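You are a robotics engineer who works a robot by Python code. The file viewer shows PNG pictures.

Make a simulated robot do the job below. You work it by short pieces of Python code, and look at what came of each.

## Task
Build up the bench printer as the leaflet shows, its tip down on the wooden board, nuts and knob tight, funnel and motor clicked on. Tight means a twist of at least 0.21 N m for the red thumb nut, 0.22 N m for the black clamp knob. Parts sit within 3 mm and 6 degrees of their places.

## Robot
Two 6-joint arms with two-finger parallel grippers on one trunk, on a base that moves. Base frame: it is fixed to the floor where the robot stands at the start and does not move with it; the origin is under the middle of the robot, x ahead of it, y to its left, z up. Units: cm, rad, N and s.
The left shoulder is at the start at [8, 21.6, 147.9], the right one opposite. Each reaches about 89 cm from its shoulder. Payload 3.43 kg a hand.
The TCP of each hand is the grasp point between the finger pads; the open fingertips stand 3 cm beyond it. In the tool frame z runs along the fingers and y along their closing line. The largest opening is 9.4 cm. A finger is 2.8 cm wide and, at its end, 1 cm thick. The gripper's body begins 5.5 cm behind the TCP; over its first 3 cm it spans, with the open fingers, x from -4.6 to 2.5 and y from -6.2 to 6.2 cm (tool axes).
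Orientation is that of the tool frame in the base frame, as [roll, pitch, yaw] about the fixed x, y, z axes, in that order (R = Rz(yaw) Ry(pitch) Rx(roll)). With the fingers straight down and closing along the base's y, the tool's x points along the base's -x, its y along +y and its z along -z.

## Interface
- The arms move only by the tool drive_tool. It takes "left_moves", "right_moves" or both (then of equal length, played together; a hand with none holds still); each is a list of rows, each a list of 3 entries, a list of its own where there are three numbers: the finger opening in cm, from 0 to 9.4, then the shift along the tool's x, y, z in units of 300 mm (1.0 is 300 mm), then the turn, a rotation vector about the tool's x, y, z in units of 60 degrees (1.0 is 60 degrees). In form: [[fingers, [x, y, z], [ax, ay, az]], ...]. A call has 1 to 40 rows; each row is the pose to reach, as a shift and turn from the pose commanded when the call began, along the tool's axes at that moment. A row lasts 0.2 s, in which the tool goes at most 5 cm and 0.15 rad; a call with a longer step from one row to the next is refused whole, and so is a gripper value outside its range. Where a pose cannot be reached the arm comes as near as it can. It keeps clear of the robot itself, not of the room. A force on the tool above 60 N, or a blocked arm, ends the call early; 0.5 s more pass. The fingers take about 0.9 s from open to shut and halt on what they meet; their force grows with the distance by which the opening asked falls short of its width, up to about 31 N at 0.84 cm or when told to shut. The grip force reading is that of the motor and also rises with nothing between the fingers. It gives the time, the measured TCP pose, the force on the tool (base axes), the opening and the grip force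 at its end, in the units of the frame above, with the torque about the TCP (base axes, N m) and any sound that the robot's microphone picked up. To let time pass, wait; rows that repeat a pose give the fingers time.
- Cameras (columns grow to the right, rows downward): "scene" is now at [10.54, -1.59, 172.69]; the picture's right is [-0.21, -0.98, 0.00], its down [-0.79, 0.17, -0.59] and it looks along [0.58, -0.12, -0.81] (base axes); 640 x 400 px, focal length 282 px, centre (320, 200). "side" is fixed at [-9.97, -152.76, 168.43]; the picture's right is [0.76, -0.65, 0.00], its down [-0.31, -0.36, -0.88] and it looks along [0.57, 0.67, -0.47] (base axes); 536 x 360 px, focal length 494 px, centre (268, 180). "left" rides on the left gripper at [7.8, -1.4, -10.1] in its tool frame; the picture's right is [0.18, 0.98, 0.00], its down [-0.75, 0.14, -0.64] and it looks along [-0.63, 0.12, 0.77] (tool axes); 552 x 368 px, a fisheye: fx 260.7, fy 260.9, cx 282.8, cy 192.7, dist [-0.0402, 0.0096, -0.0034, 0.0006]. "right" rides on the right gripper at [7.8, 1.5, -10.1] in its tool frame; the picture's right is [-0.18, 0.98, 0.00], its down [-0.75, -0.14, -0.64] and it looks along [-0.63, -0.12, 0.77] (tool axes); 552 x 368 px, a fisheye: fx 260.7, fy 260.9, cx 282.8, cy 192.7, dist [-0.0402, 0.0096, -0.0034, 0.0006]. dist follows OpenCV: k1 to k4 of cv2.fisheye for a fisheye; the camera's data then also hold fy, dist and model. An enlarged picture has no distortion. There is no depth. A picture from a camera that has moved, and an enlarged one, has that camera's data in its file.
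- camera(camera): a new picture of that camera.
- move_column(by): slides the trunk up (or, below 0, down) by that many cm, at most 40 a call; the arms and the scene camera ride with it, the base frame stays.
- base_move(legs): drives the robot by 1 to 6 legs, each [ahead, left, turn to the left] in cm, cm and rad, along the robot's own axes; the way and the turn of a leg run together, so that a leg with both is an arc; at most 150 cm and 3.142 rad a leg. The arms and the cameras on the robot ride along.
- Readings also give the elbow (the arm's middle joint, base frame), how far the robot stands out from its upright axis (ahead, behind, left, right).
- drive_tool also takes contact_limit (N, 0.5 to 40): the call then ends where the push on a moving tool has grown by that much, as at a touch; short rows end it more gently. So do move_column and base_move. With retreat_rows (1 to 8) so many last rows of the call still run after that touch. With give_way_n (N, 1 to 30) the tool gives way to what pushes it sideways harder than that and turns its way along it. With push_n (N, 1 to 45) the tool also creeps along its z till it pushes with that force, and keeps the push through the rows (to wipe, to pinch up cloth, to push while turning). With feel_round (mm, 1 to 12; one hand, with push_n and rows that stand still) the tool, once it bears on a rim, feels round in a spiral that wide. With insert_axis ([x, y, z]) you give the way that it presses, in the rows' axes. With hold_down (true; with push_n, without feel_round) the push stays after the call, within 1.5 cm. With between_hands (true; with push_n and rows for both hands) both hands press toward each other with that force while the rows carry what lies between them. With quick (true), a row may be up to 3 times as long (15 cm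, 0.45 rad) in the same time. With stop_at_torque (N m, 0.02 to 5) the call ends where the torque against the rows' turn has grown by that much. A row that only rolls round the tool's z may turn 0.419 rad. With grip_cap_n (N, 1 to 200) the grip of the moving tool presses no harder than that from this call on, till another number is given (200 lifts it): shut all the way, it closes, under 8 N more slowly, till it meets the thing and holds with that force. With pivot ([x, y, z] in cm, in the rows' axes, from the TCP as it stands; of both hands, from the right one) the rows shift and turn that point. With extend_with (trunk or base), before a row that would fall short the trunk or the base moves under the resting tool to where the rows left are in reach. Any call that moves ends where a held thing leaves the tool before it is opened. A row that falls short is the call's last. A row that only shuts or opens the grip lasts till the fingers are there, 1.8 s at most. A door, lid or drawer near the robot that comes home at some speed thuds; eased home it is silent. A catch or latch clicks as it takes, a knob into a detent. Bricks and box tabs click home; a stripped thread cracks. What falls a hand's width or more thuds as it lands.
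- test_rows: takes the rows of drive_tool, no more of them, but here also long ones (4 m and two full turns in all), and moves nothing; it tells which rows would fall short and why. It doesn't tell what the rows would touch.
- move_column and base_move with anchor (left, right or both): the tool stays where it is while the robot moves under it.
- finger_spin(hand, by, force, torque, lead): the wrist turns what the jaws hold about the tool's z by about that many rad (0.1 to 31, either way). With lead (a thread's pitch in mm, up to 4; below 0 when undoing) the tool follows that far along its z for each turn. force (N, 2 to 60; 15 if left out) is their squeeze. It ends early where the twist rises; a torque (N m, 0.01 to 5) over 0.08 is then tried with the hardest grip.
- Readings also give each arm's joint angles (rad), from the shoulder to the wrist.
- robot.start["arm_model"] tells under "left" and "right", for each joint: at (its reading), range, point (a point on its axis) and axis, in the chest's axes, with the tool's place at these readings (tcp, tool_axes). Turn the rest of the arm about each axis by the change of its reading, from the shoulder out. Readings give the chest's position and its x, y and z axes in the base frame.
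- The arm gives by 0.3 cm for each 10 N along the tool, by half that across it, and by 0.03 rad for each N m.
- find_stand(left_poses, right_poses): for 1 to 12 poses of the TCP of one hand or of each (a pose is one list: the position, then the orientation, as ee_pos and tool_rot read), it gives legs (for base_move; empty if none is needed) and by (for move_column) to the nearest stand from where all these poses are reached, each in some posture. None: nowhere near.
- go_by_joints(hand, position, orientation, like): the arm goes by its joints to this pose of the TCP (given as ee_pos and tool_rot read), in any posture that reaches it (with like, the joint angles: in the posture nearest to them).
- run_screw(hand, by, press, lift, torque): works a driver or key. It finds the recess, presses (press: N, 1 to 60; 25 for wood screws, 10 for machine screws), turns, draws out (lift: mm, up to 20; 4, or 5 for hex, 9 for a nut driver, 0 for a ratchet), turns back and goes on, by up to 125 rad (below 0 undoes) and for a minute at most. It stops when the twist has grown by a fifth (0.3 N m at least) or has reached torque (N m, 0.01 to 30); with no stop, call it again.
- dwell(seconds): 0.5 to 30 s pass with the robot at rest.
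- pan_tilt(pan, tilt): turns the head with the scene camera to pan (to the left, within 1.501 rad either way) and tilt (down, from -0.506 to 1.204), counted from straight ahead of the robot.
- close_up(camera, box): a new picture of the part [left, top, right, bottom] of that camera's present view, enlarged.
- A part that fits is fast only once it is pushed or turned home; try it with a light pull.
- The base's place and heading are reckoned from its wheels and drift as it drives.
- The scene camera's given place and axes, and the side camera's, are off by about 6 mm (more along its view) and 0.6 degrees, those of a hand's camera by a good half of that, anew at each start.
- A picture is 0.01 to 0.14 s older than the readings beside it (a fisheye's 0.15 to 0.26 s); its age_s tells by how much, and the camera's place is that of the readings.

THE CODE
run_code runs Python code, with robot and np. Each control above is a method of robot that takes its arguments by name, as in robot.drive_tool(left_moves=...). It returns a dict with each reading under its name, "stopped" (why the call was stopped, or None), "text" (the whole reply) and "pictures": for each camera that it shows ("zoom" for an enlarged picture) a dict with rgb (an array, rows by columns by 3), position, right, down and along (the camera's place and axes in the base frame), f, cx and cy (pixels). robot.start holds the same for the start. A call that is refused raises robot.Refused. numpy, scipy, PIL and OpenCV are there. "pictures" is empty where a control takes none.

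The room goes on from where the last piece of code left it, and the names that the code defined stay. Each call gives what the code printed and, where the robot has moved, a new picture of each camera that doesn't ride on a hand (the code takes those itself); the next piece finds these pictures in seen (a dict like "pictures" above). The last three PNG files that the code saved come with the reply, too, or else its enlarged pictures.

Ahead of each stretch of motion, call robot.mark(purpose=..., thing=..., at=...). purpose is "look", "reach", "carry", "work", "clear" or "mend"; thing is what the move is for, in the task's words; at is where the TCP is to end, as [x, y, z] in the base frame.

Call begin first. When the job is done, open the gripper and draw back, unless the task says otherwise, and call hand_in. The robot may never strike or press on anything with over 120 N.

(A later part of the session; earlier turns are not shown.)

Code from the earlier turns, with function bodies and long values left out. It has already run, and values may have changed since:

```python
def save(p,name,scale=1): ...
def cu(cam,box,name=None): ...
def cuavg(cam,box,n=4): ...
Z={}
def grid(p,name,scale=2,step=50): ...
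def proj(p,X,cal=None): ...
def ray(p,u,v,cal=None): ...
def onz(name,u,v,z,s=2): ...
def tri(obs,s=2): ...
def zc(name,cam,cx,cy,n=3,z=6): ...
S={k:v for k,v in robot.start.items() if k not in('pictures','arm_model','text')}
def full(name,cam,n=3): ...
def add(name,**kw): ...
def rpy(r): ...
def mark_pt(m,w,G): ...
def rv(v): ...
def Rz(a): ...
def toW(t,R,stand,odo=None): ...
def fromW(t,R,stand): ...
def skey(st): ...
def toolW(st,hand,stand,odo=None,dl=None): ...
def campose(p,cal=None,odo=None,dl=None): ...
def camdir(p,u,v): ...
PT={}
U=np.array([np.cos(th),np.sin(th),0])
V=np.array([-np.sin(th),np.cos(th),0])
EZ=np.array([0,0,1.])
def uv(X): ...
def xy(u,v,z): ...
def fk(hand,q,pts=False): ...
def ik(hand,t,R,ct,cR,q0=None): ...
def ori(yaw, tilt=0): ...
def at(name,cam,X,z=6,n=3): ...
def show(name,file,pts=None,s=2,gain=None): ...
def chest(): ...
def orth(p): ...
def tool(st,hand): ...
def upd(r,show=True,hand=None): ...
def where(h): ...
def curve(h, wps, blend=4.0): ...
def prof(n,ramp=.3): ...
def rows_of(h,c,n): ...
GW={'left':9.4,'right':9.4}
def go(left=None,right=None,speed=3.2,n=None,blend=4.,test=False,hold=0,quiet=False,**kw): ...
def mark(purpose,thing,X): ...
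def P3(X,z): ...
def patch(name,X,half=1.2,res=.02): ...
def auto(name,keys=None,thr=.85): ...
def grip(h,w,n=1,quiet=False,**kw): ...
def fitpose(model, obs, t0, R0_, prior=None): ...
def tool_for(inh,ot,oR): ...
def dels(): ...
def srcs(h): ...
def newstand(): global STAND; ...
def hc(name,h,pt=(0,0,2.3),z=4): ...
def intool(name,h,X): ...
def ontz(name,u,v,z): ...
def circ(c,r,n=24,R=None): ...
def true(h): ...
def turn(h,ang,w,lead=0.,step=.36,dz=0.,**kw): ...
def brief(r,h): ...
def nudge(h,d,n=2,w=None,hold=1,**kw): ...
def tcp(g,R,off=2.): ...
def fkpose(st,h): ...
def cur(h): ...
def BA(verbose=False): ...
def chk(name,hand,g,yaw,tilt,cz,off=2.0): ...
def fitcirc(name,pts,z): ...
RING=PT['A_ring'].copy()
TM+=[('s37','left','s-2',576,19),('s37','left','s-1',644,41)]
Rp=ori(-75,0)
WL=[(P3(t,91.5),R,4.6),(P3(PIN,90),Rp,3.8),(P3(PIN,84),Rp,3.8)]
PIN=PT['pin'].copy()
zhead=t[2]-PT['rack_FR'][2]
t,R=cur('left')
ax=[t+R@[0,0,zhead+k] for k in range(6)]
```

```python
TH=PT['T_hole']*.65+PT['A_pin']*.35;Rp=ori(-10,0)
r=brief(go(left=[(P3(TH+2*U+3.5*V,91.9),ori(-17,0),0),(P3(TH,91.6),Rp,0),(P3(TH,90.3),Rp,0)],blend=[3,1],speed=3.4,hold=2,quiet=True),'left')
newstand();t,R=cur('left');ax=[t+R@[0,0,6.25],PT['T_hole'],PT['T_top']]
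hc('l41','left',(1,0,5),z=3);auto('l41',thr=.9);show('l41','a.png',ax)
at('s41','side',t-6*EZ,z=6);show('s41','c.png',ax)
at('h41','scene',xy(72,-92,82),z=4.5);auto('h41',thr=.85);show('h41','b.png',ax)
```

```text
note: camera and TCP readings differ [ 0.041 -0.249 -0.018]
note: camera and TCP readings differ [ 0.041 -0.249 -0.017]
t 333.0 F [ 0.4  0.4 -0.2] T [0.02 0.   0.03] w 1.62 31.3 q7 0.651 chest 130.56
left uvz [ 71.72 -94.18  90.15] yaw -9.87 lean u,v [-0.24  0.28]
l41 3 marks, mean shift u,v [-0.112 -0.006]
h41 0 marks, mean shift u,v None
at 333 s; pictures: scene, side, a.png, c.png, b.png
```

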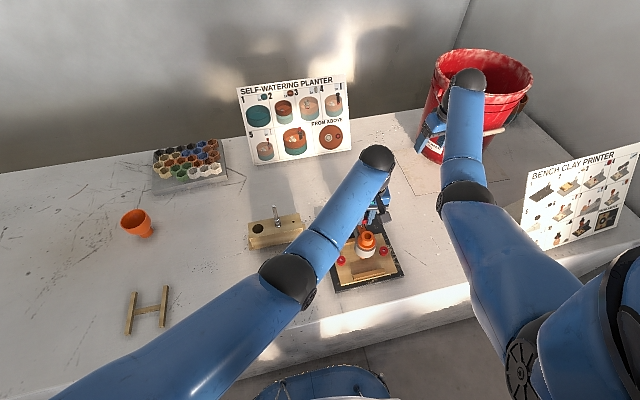

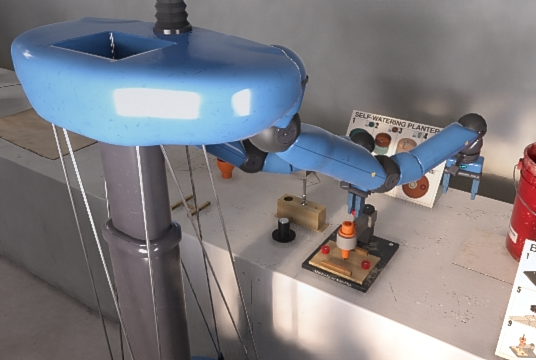

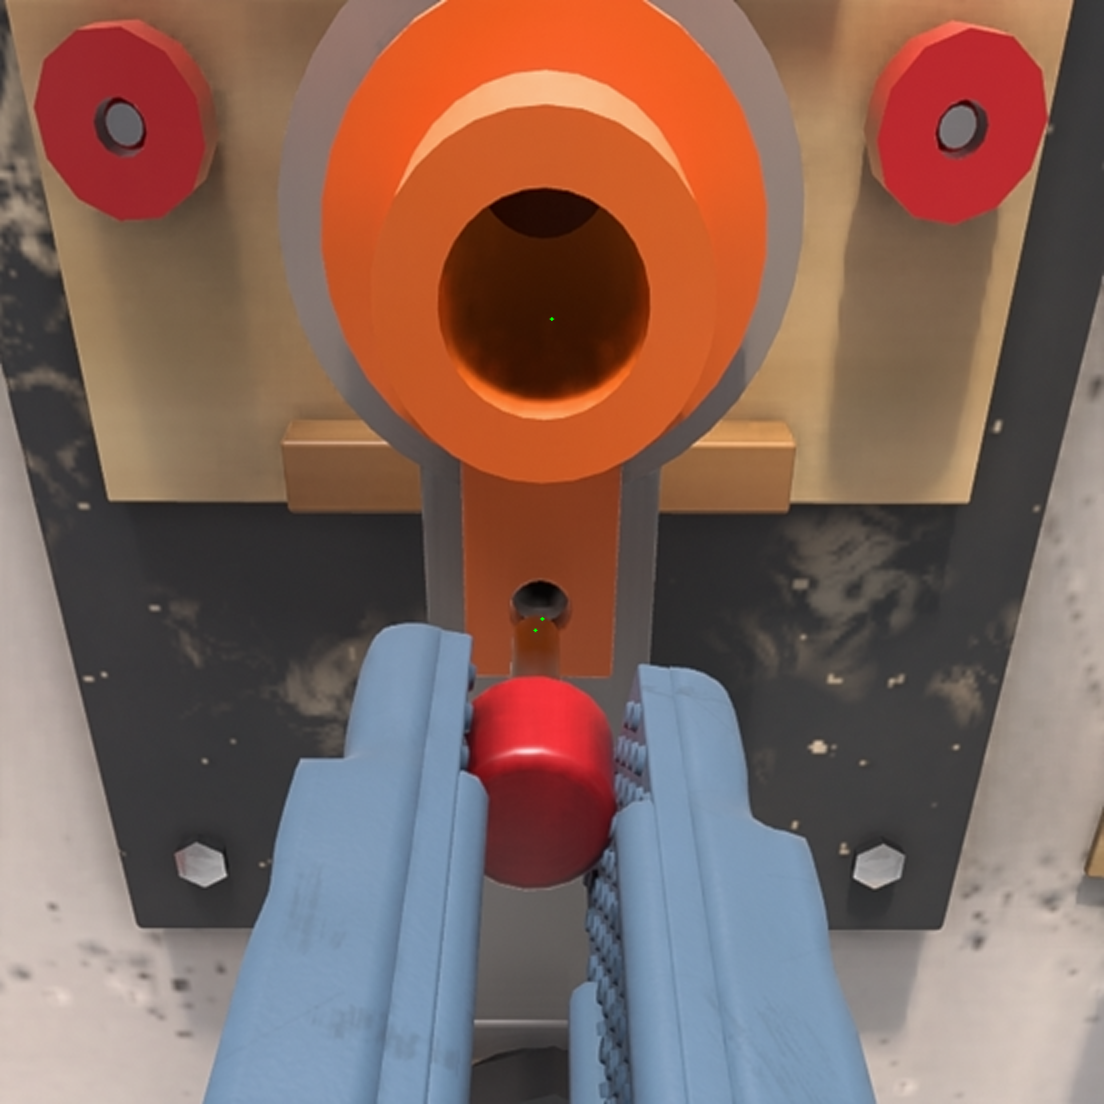

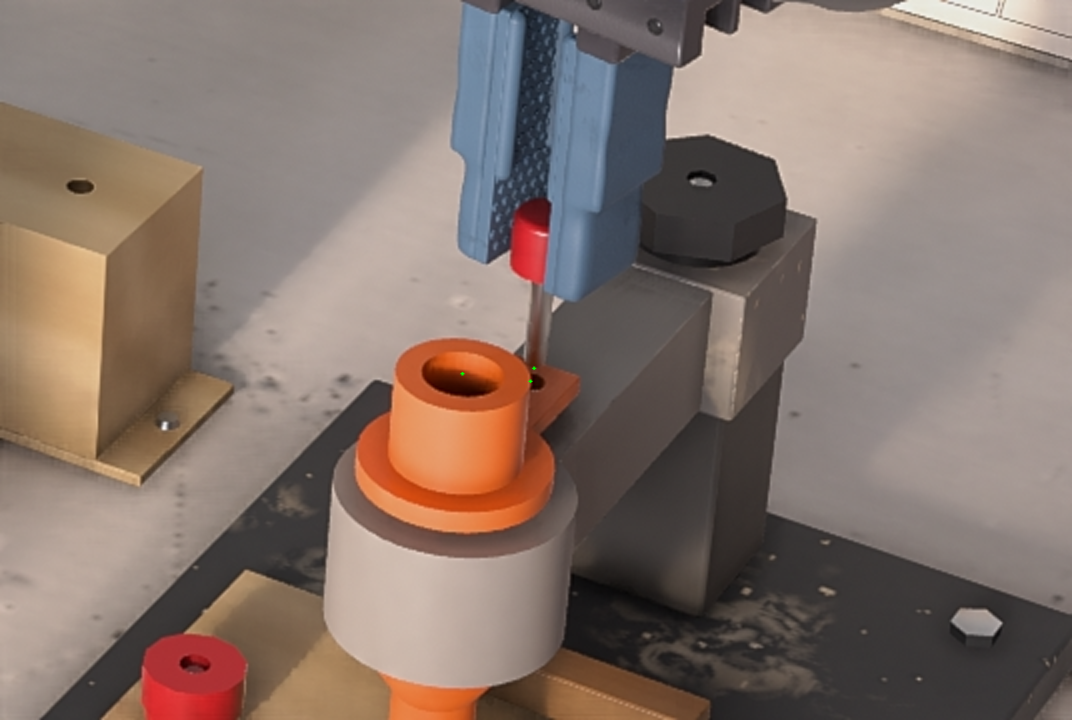

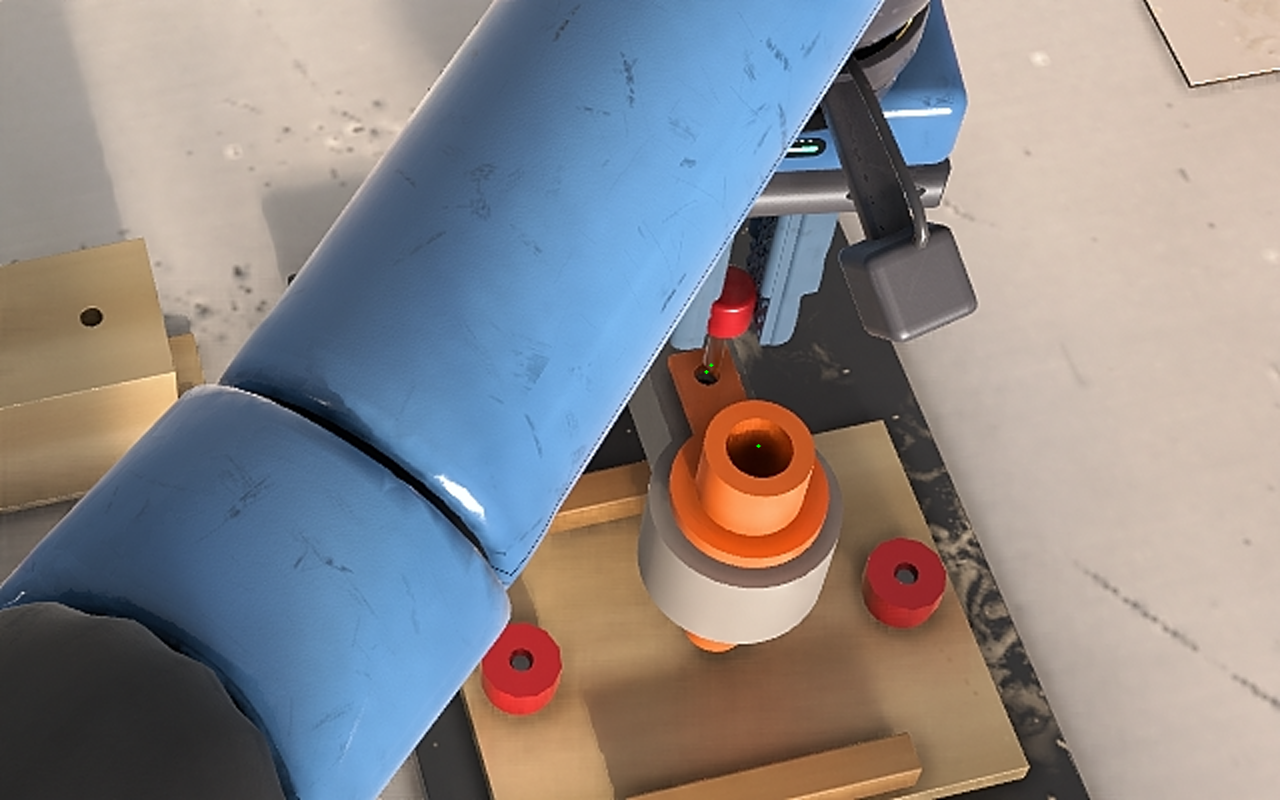

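```python
c,rr=fitcirc('l41',[(439,303),(650,303),(545,188),(545,418),(470,222),(620,222),(470,385),(619,385)],PT['T_top'][2]);print(uv(c),rr)
add('l41',T_top=proj(Z['l41'],c)*2,T_hole=(539.5,607.5),N_L=(962,128.5),N_R=(120.5,127),boltL=(878,867),boltR=(202,866),B_BL=(969,503),B_BR=(108,500))
add('h41',T_top=(759,447),T_hole=(707,374),N_L=(521.5,660),N_R=(905.5,572.5),B_BR=(885,421),B_FR=(1028,767),rack_BR=(144,238),rack_FR=(174,372))
TM+=[('s41','left','s-1',655,25),('s41','left','t++',489,263)]
BA();dels()
t,R=cur('left');tip=t+R@[-.01,0,6.25];print(uv(tip-PT['T_hole']),uv(tip-PT['A_pin']),uv(PT['T_top']-PT['A_ring']));where('left')
X,e=tri([('s41',537,366),('l41',535,632)]);print(uv(X-PT['T_hole']),e)
```

```text
[ 67.322 -94.074  86.016] 1.0307253200071507
rms 0.5150463639104232 bad [('l2_rack', 'pin', np.float64(3.3)), ('s2_rg', 't++', np.float64(3.6))]
odo 17 [-0.547  0.602] -0.0088 [0.066 0.066 0.001]
(78.0, 'left') [0.011 0.008 0.068] [-0.079  0.501 -0.495]
(78.0, 'scene') [-0.011 -0.008  0.003] [-0.205  0.077  0.273]
[ 0.069 -0.06   0.536] [-0.013 -0.081  1.592] [-0.038  0.034  3.498]
left uvz [ 71.82 -94.15  90.22] yaw -10.04 lean u,v [-0.27  0.28]
[ 0.14  -0.074  0.43 ] 0.011534278523235495
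at 333 s; pictures: none, as the robot has not moved
```

```python
t2=t+xy(-.04,.07,0)
r=brief(go(left=[(t2-.25*EZ,R,0),(t2-3.65*EZ,R,0)],n=13,blend=.05,contact_limit=5,quiet=True),'left')
t,R=cur('left');print('head underside',t[2]-3.25,PT['T_hole'][2])
hc('l42','left',(1,0,5),z=3);show('l42','a.png')
at('s42','side',PT['T_hole'],z=6);show('s42','c.png')
at('h42_fun','scene',PT['funnel']-3*EZ,z=6);show('h42_fun','b.png',[PT['funnel']])
```

```text
t 335.8 F [-0.4 -0.1  0.7] T [ 0.04 -0.02 -0.04] w 1.62 31.4 q7 0.651 chest 130.56
left uvz [ 71.87 -94.08  86.56] yaw -9.95 lean u,v [-0.24  0.29]
head underside 83.30647314737914 83.43360588143358
at 336 s; pictures: scene, side, a.png, c.png, b.png
```

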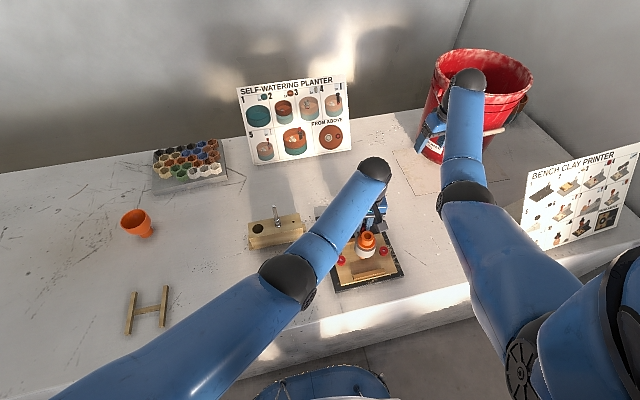

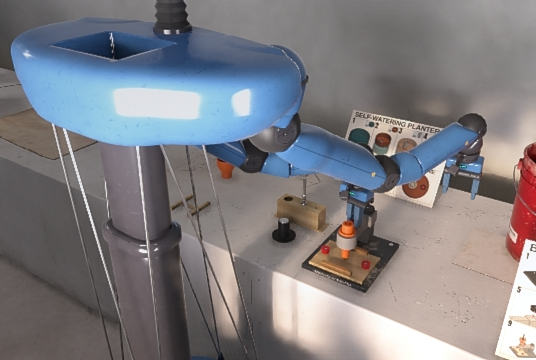

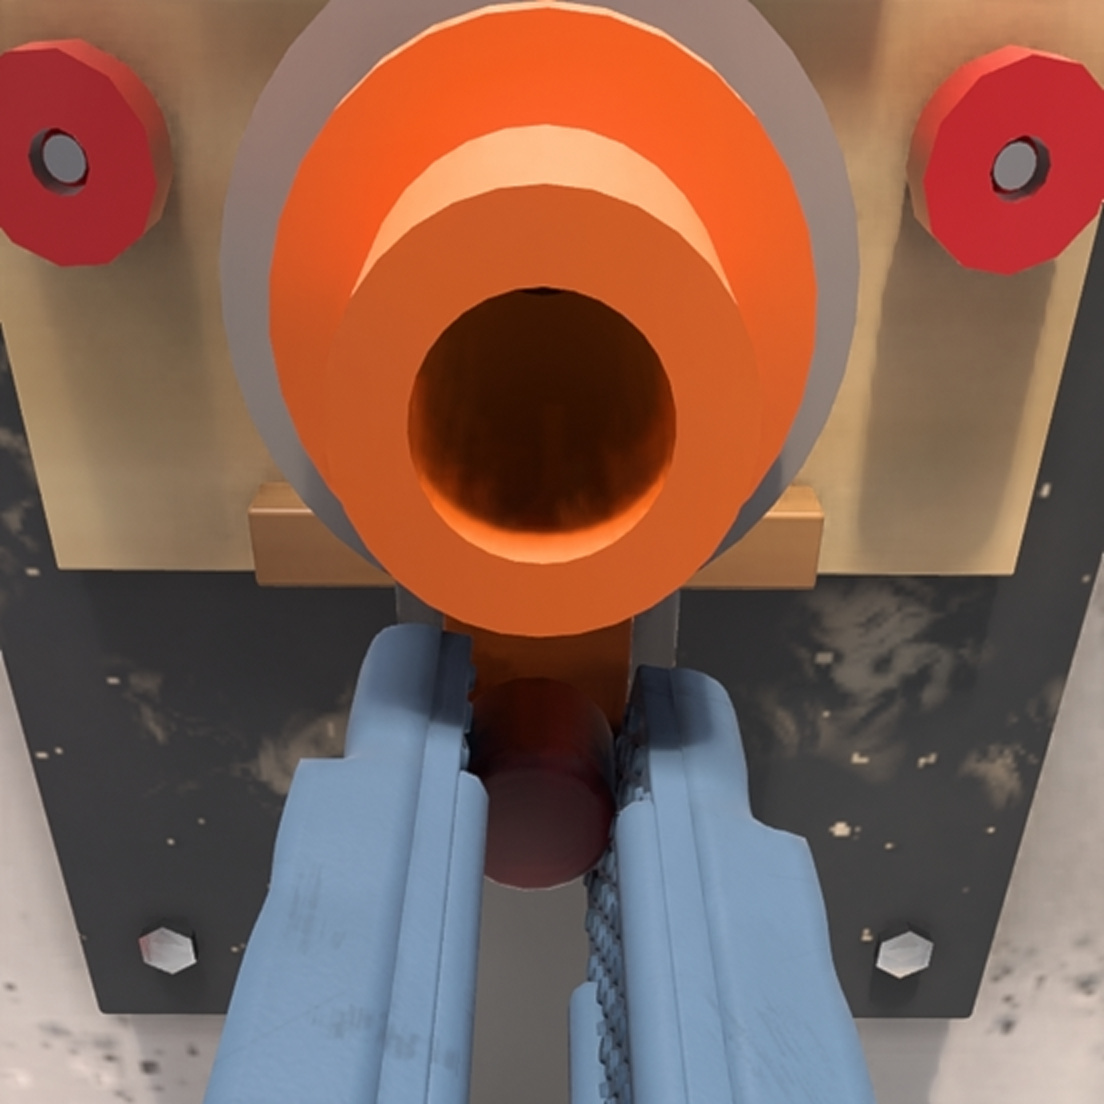

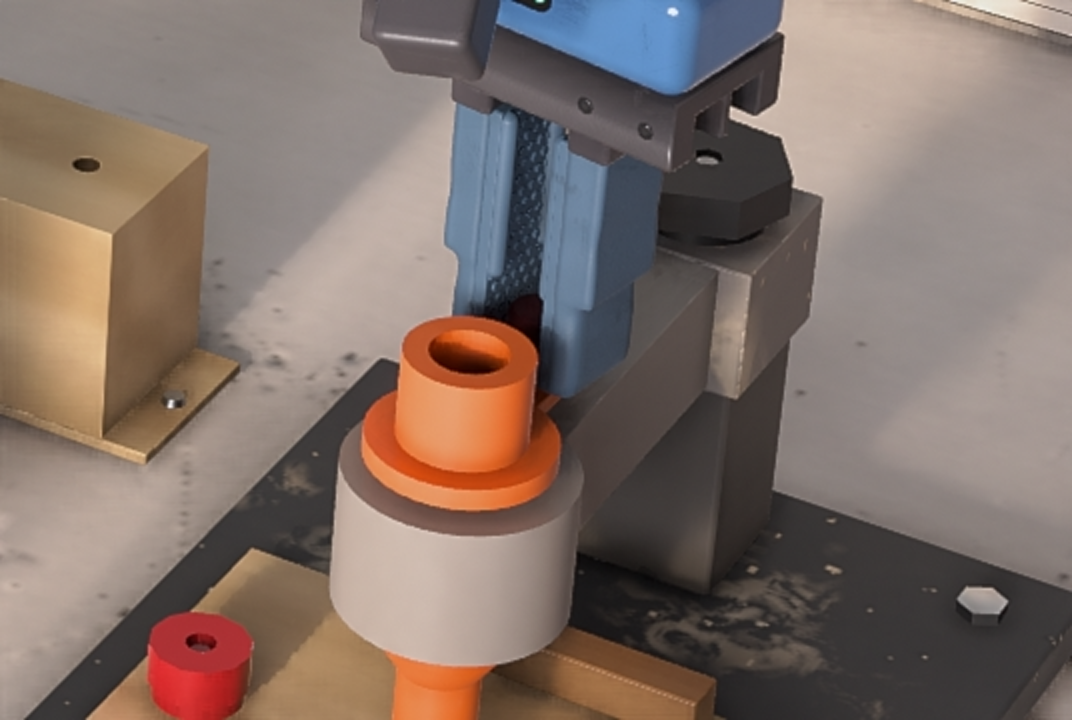

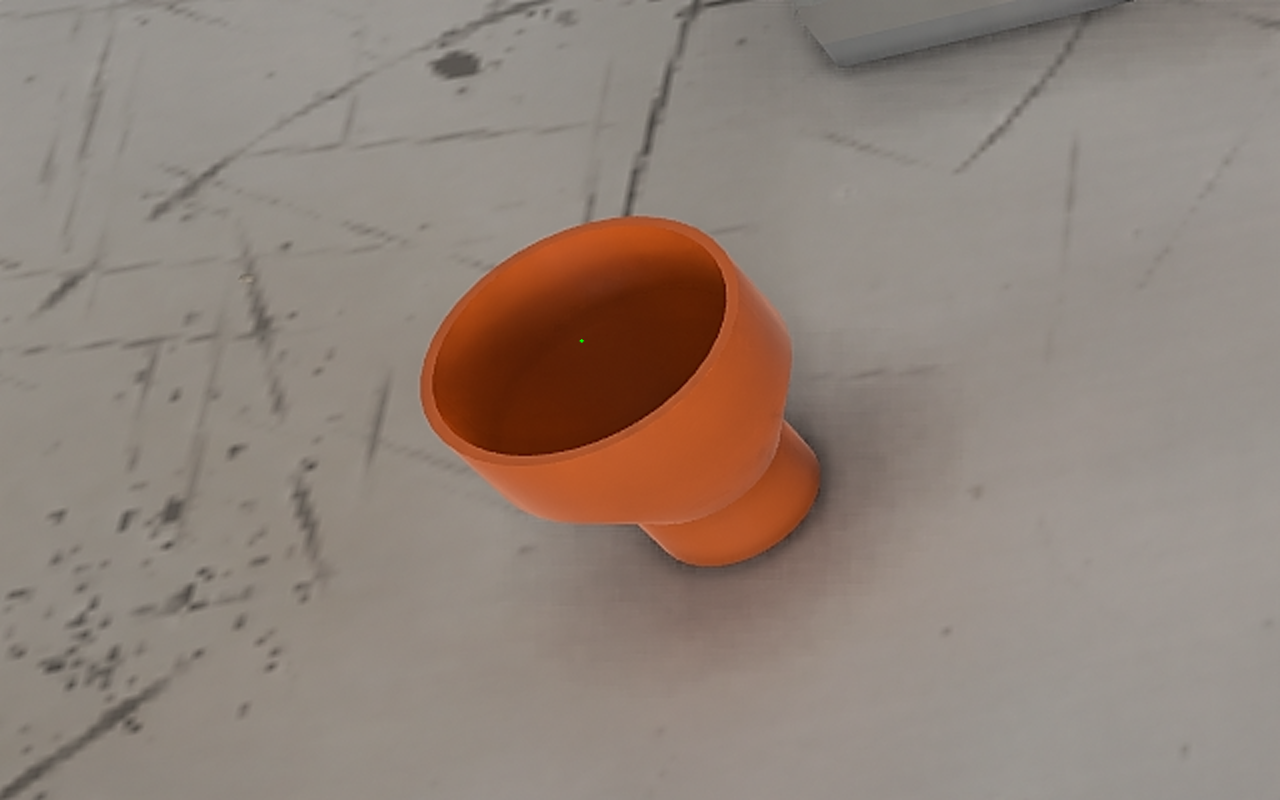

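```python
FN,FR=fitcirc('h42_fun',[(420,388),(640,216),(738,290),(520,465),(481,279),(670,406)],PT['funnel'][2]);print(uv(FN),FR,uv(PT['funnel']))
print('inner',fitcirc('h42_fun',[(432,385),(636,224),(727,293),(524,456)],PT['funnel'][2])[1],'foot',fitcirc('h42_fun',[(820,478),(800,520),(760,553),(716,566),(680,558)],69.96))
mark('clear','red pin',P3(t,93))
r=grip('left',3.0,quiet=True)
t,R=cur('left');Rf=ori(21,31);tf=tcp(P3(FN,77.2),Rf)
mark('reach','funnel',tf)
WL=[(P3(t,92.5),R,3.4),(xy(80,-69,94.5),ori(2,13),7),(tf+11*EZ-3*V,Rf,9.4),(tf+6*EZ,Rf,9.4)]
go(left=WL,blend=[2,8,4],speed=4.2,test=True)
chk('funnel','left',uv(P3(FN,77.2)),21,31,130.56);chk('funnel on','left',(67.4,-94,90.6),-35,31,130.56);chk('funnel over','left',(67.4,-94,95.5),-35,31,130.56)
```

```text
[ 95.015 -24.833  78.489] 3.9748946837927317 [ 94.873 -24.894  78.489]
inner 3.710694529085682 foot (array([98.165,  1.545, 69.96 ]), np.float64(2.205446165421928))
left 25 rows; ik err 0.0 margin 0.06 elbow z 100.0 q [ 0.38  0.68  0.    0.94 -0.01 -1.08  0.01]
every row is in reach
funnel      left  cz130.56 err0.00 marg0.60 [ 0.38  0.74  0.64 -0.01 -0.83  0.02] elbow [ 56. -40. 106.] wrist [ 84. -29.  96.]
funnel on   left  cz130.56 err0.00 marg0.48 [-0.92  0.4   1.65 -0.17 -1.53  0.3 ] elbow [ 40. -63.  99.] wrist [ 58. -87. 110.]
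funnel over left  cz130.56 err0.00 marg0.34 [-0.92  0.45  1.73 -0.17 -1.66  0.27] elbow [ 41. -65. 100.] wrist [ 58. -87. 115.]
at 337 s; pictures: scene, side
```

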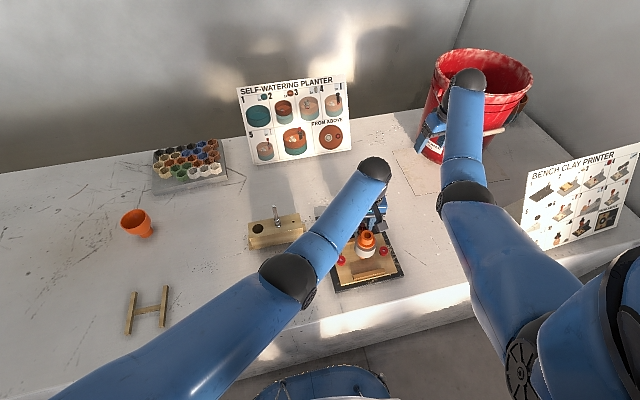

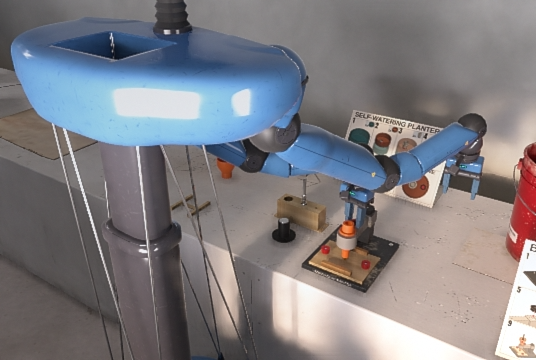

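```python
print(where('left'))
for t,R,w in WL: print(np.round(uv(t),2),np.round(t[2],2),w)
```

```text
left uvz [ 71.96 -94.08  86.48] yaw -10.04 lean u,v [-0.32  0.25]
None
[ 71.96 -94.08  92.5 ] 92.5 3.4
[ 80.  -69.   94.5] 94.5 7
[ 94.05 -28.2   89.91] 89.91 9.4
[ 94.05 -25.2   84.91] 84.91 9.4
at 337 s; pictures: none, as the robot has not moved
```

```python
print(uv(FN),S['head pan'] if 'head pan' in S else [k for k in S])
at('f1','scene',P3(FN,75),z=5);at('f2','side',P3(FN,75),z=6)
pts=np.vstack([circ(P3(FN,78.49),3.97,24),circ(P3(FN,69.95),2.2,12)])
show('f1','a.png',pts);show('f2','b.png',pts)
full('sc','scene');show('sc','c.png')
```

```text
[ 95.015 -24.833  78.489] ['stopped', 'clock', 'left_ee_pos', 'left_tool_rot', 'left_contact_force', 'left_ft_torque', 'left_gripper_width', 'left_finger_force', 'left_joint angles', 'left_elbow', 'right_ee_pos', 'right_tool_rot', 'right_contact_force', 'right_ft_torque', 'right_gripper_width', 'right_finger_force', 'right_joint angles', 'right_elbow', 'trunk travel left (down, up)', 'robot x, y, heading', 'stands out', 'chest position', 'chest axes', 'head pan, tilt', 'stops so far', 'stopped in leg 1', 'key', "left joints allow a turn about the tool's z of", "right joints allow a turn about the tool's z of", 'left_mean force', 'right_mean force', 'stopped in row 8 (left hand)', 'fingers rolled', 'strokes', 'left_best']
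at 337 s; pictures: a.png, b.png, c.png
```

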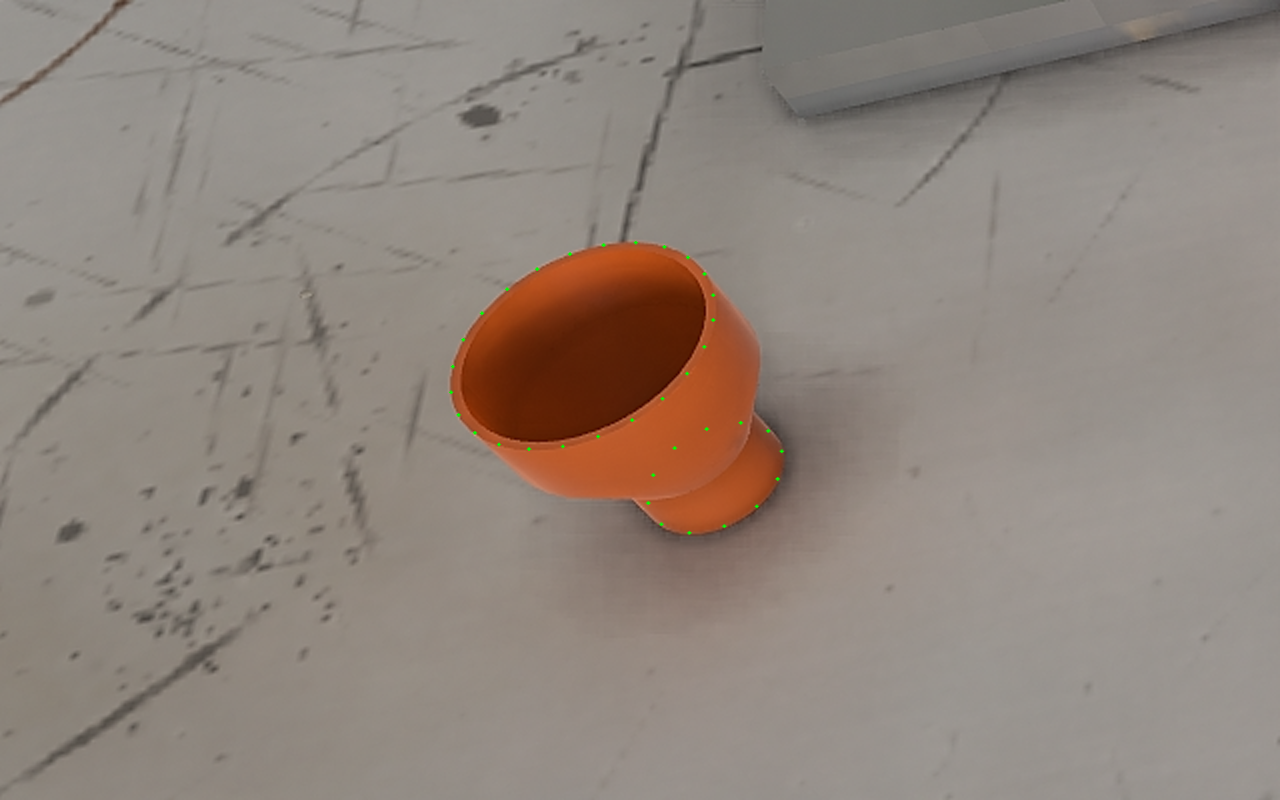

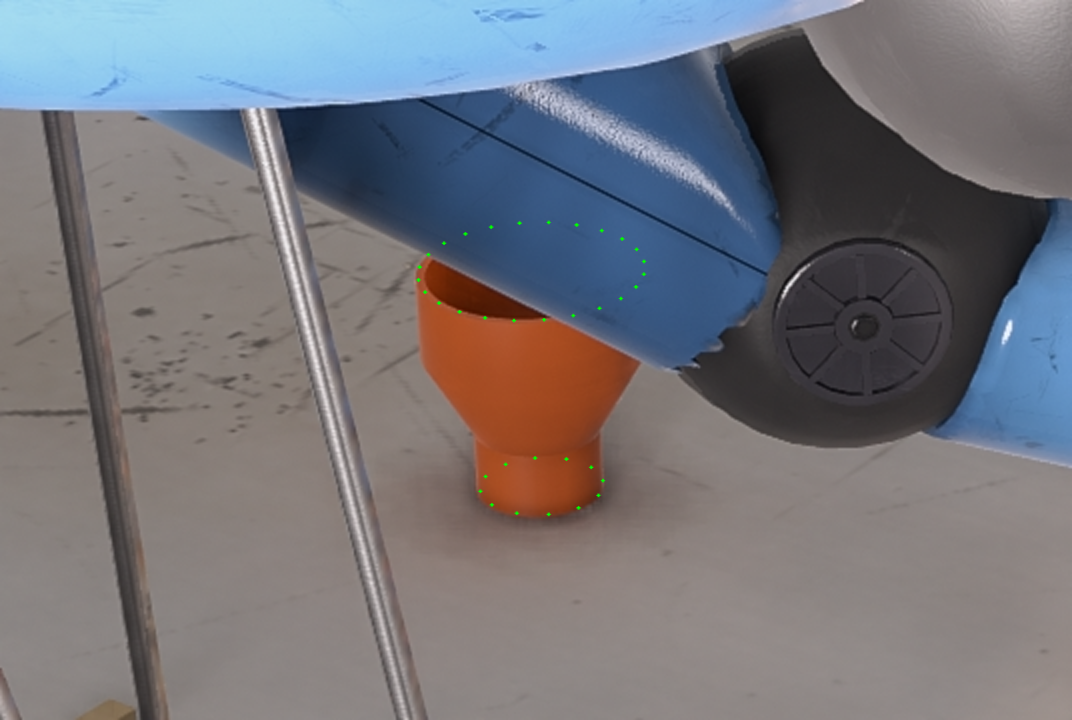

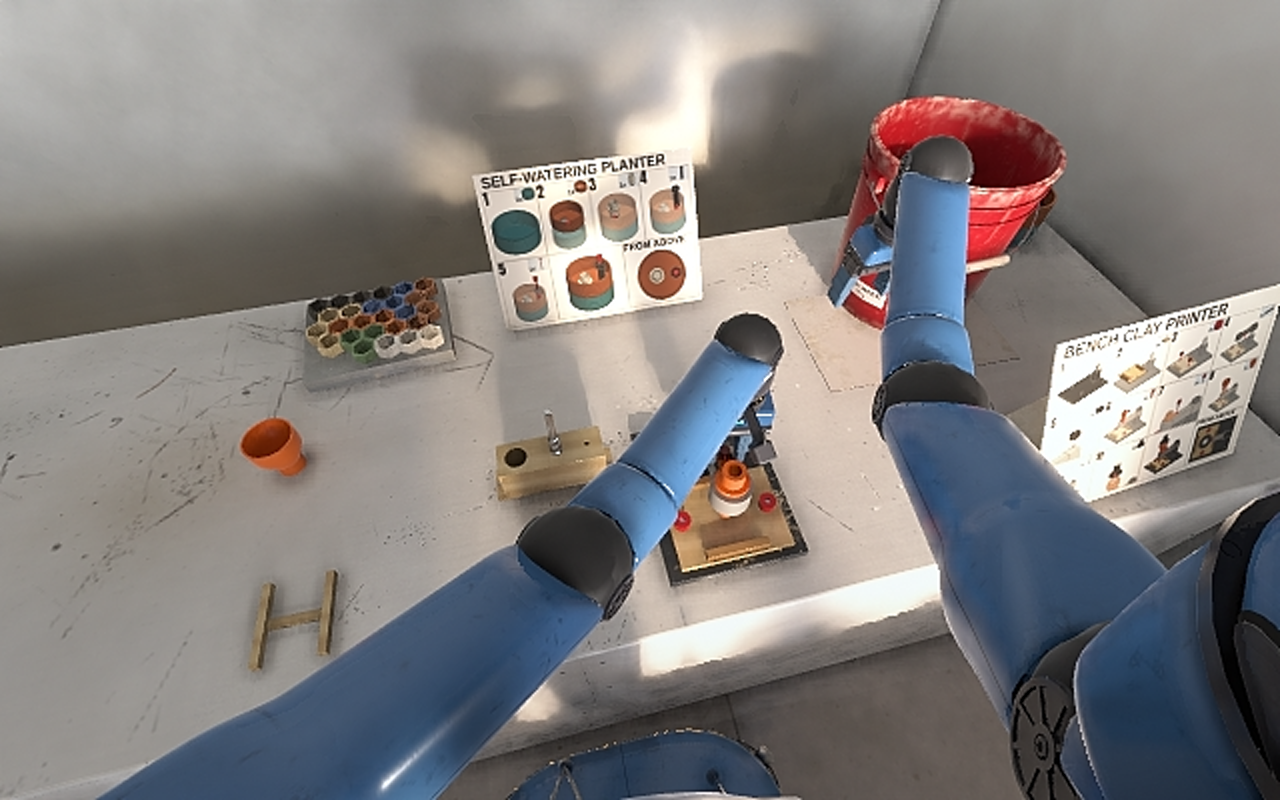

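```python
mark('reach','funnel',tf)
r=brief(go(left=WL,blend=[2,8,4],speed=4.2,hold=2,quiet=True),'left')
at('f3','left',P3(FN,77),z=2.2)
show('f3','a.png',pts)
at('f4','scene',P3(FN,78),z=4);at('f5','side',P3(FN,78),z=6)
show('f4','b.png',pts);show('f5','c.png',pts)
```

```text
t 342.1 F [-0.4 -0.9  0. ] T [0.01 0.03 0.02] w 9.21 0.0 q7 0.012 chest 130.56
left uvz [ 93.93 -25.14  84.88] yaw 20.97 lean u,v [28.98 10.51]
at 342 s; pictures: scene, side, a.png, b.png, c.png
```

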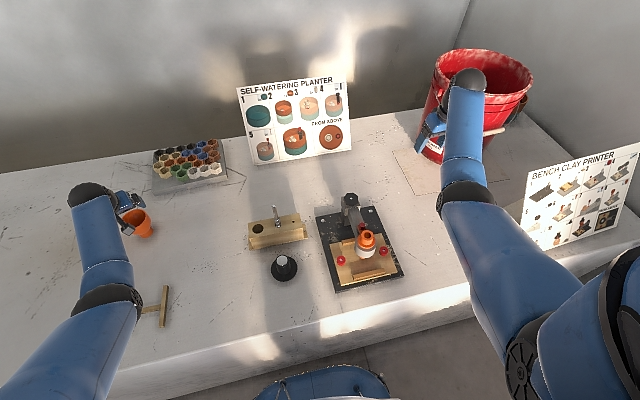

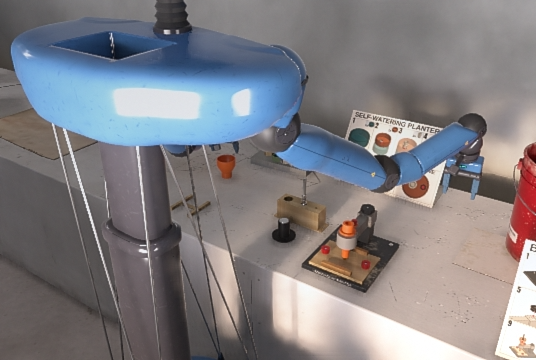

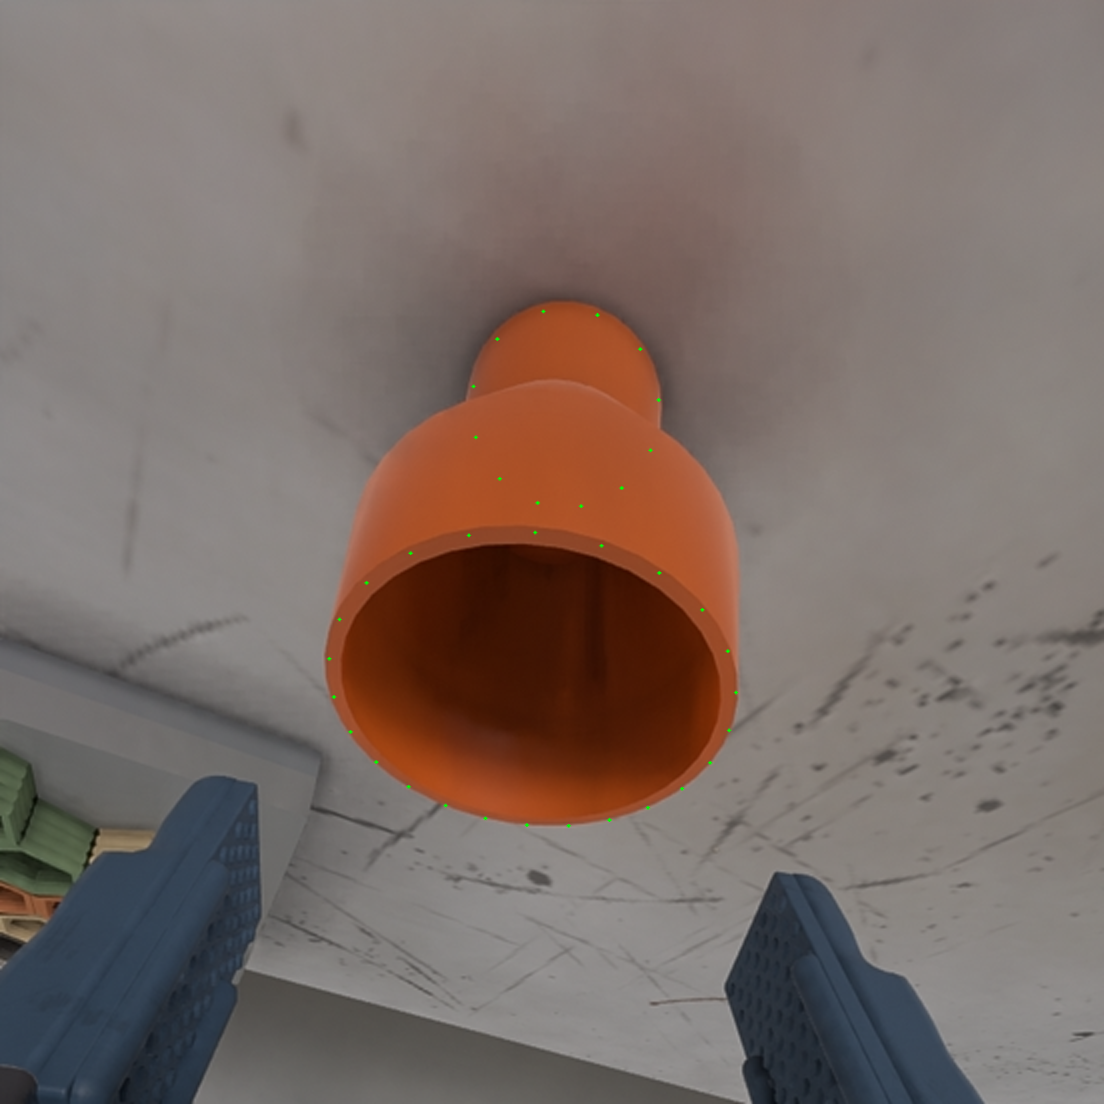

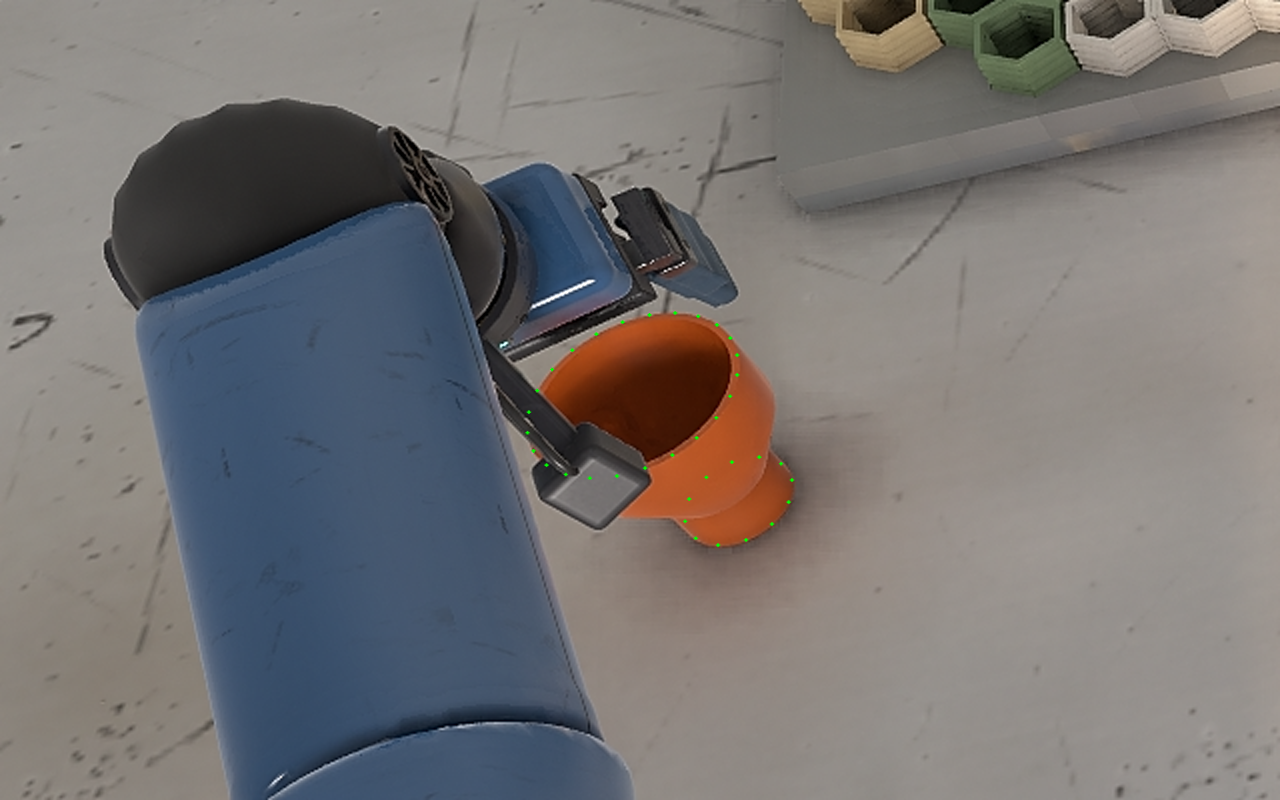

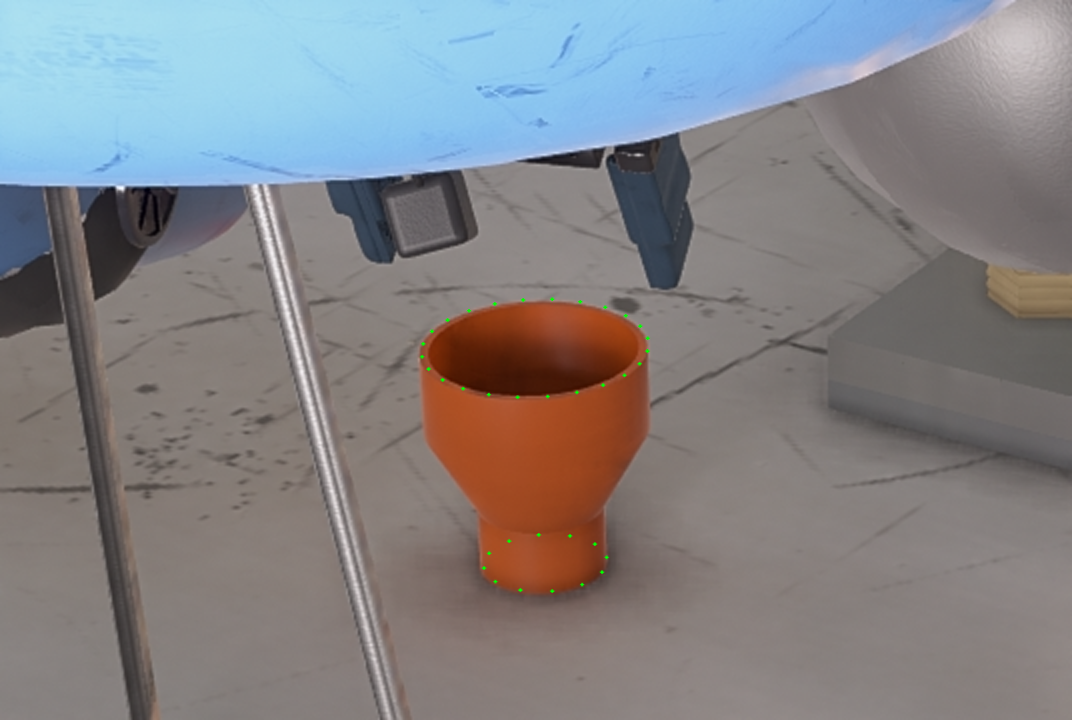

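```python
c,rr=fitcirc('f3',[(325,665),(345,595),(420,545),(520,526),(620,547),(700,601),(739,685),(712,764),(640,811),(548,826),(440,803),(355,740)],78.49);print(uv(c),rr)
FN=P3((c*2+P3(FN,78.49))/3,78.49)
tf=tcp(P3(FN,77.2),Rf)
mark('reach','funnel',tf)
r=brief(go(left=[(tf,Rf,9.4)],n=6,hold=1,quiet=True,contact_limit=6),'left')
at('f6','left',P3(FN,77),z=1.8)
pts=np.vstack([circ(P3(FN,78.49),4,24),circ(P3(FN,69.95),2.2,12)])
show('f6','a.png',pts)
```

```text
[ 94.975 -24.866  78.49 ] 4.017453897662288
t 344.9 F [ 0.4  0.6 -0.1] T [ 0.02 -0.02  0.  ] w 9.21 0.0 q7 0.021 chest 130.56
left uvz [ 94.25 -25.35  79.08] yaw 21.01 lean u,v [28.62 10.71]
at 345 s; pictures: scene, side, a.png
```

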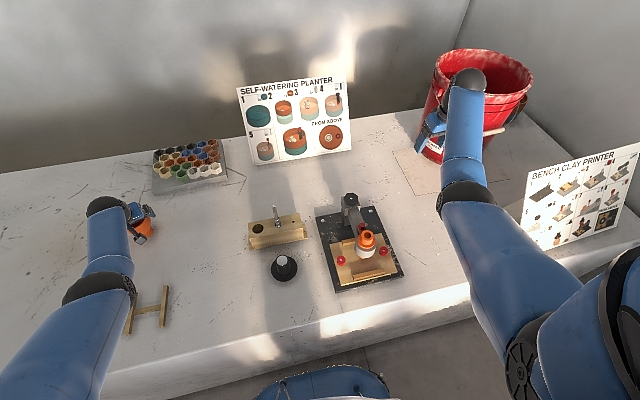

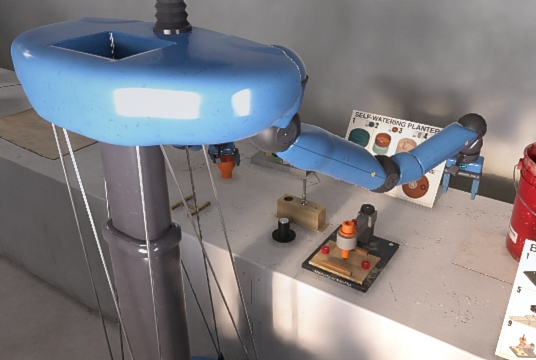

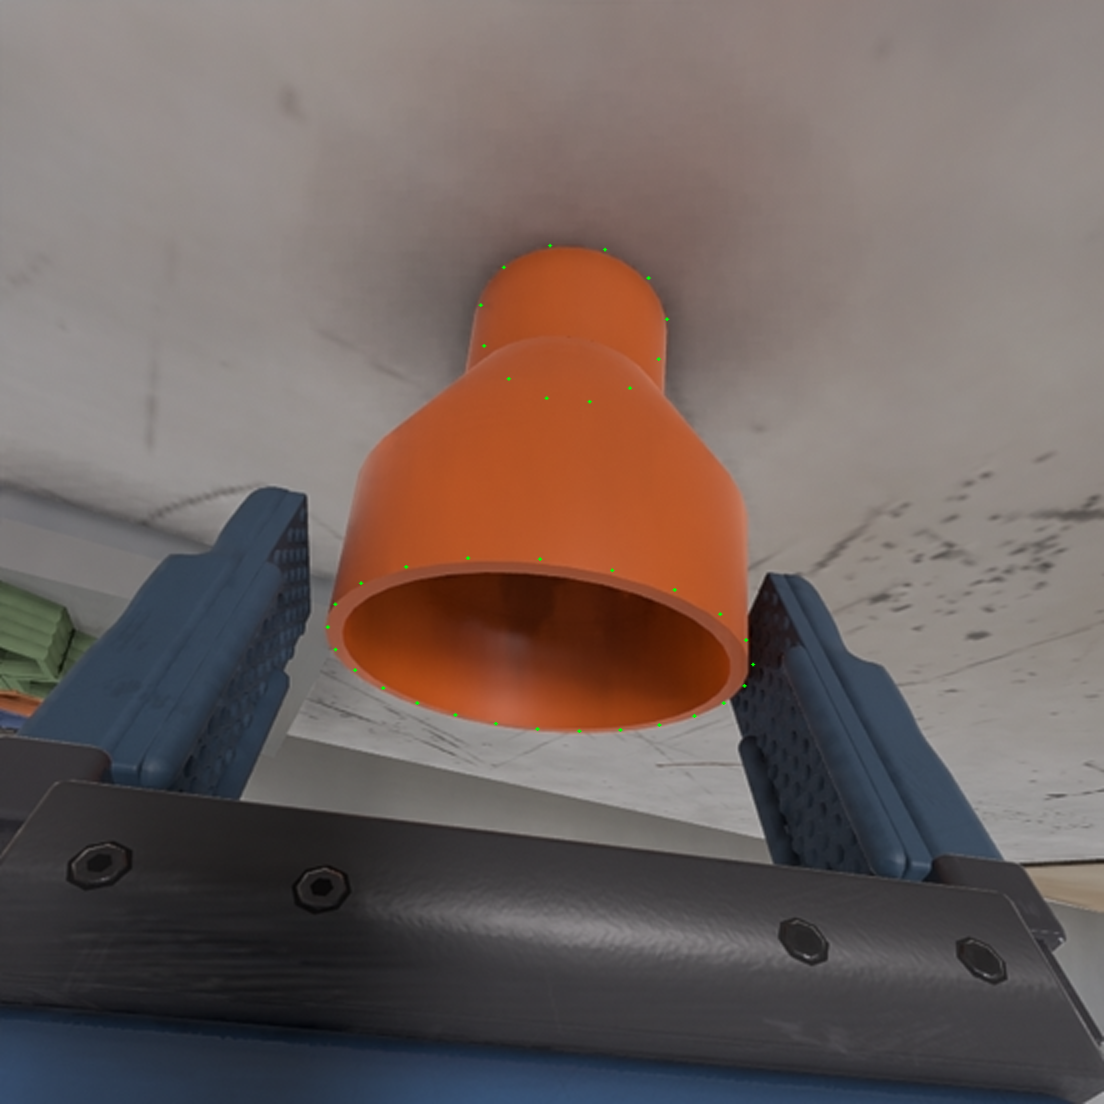

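```python
t,R=cur('left');d=uv(tf)-uv(t);print(d, R.T@(P3(FN,77.2)-t))
s=R.T@(tf-t)/30*0.8
rows=[[9.0,(s*.6).tolist(),[0,0,0]],[8.5,s.tolist(),[0,0,0]],[7.9,s.tolist(),[0,0,0]],[6.5,s.tolist(),[0,0,0]],[6.5,s.tolist(),[0,0,0]]]
r=robot.drive_tool(left_moves=rows,grip_cap_n=200);GW['left']=6.5;brief(r,'left')
at('f7','left',P3(FN,76),z=2.2)
show('f7','a.png',pts)
at('f8','side',P3(FN,76),z=6);show('f8','b.png',pts)
```

```text
[-0.227  0.124 -0.165] [0.226 0.193 2.056]
t 347.0 F [-0.2  0.2  0.6] T [0.01 0.01 0.02] w 7.86 29.8 q7 0.017 chest 130.56
left uvz [ 94.   -25.06  78.9 ] yaw 21.02 lean u,v [28.57 10.74]
at 347 s; pictures: scene, side, a.png, b.png
```

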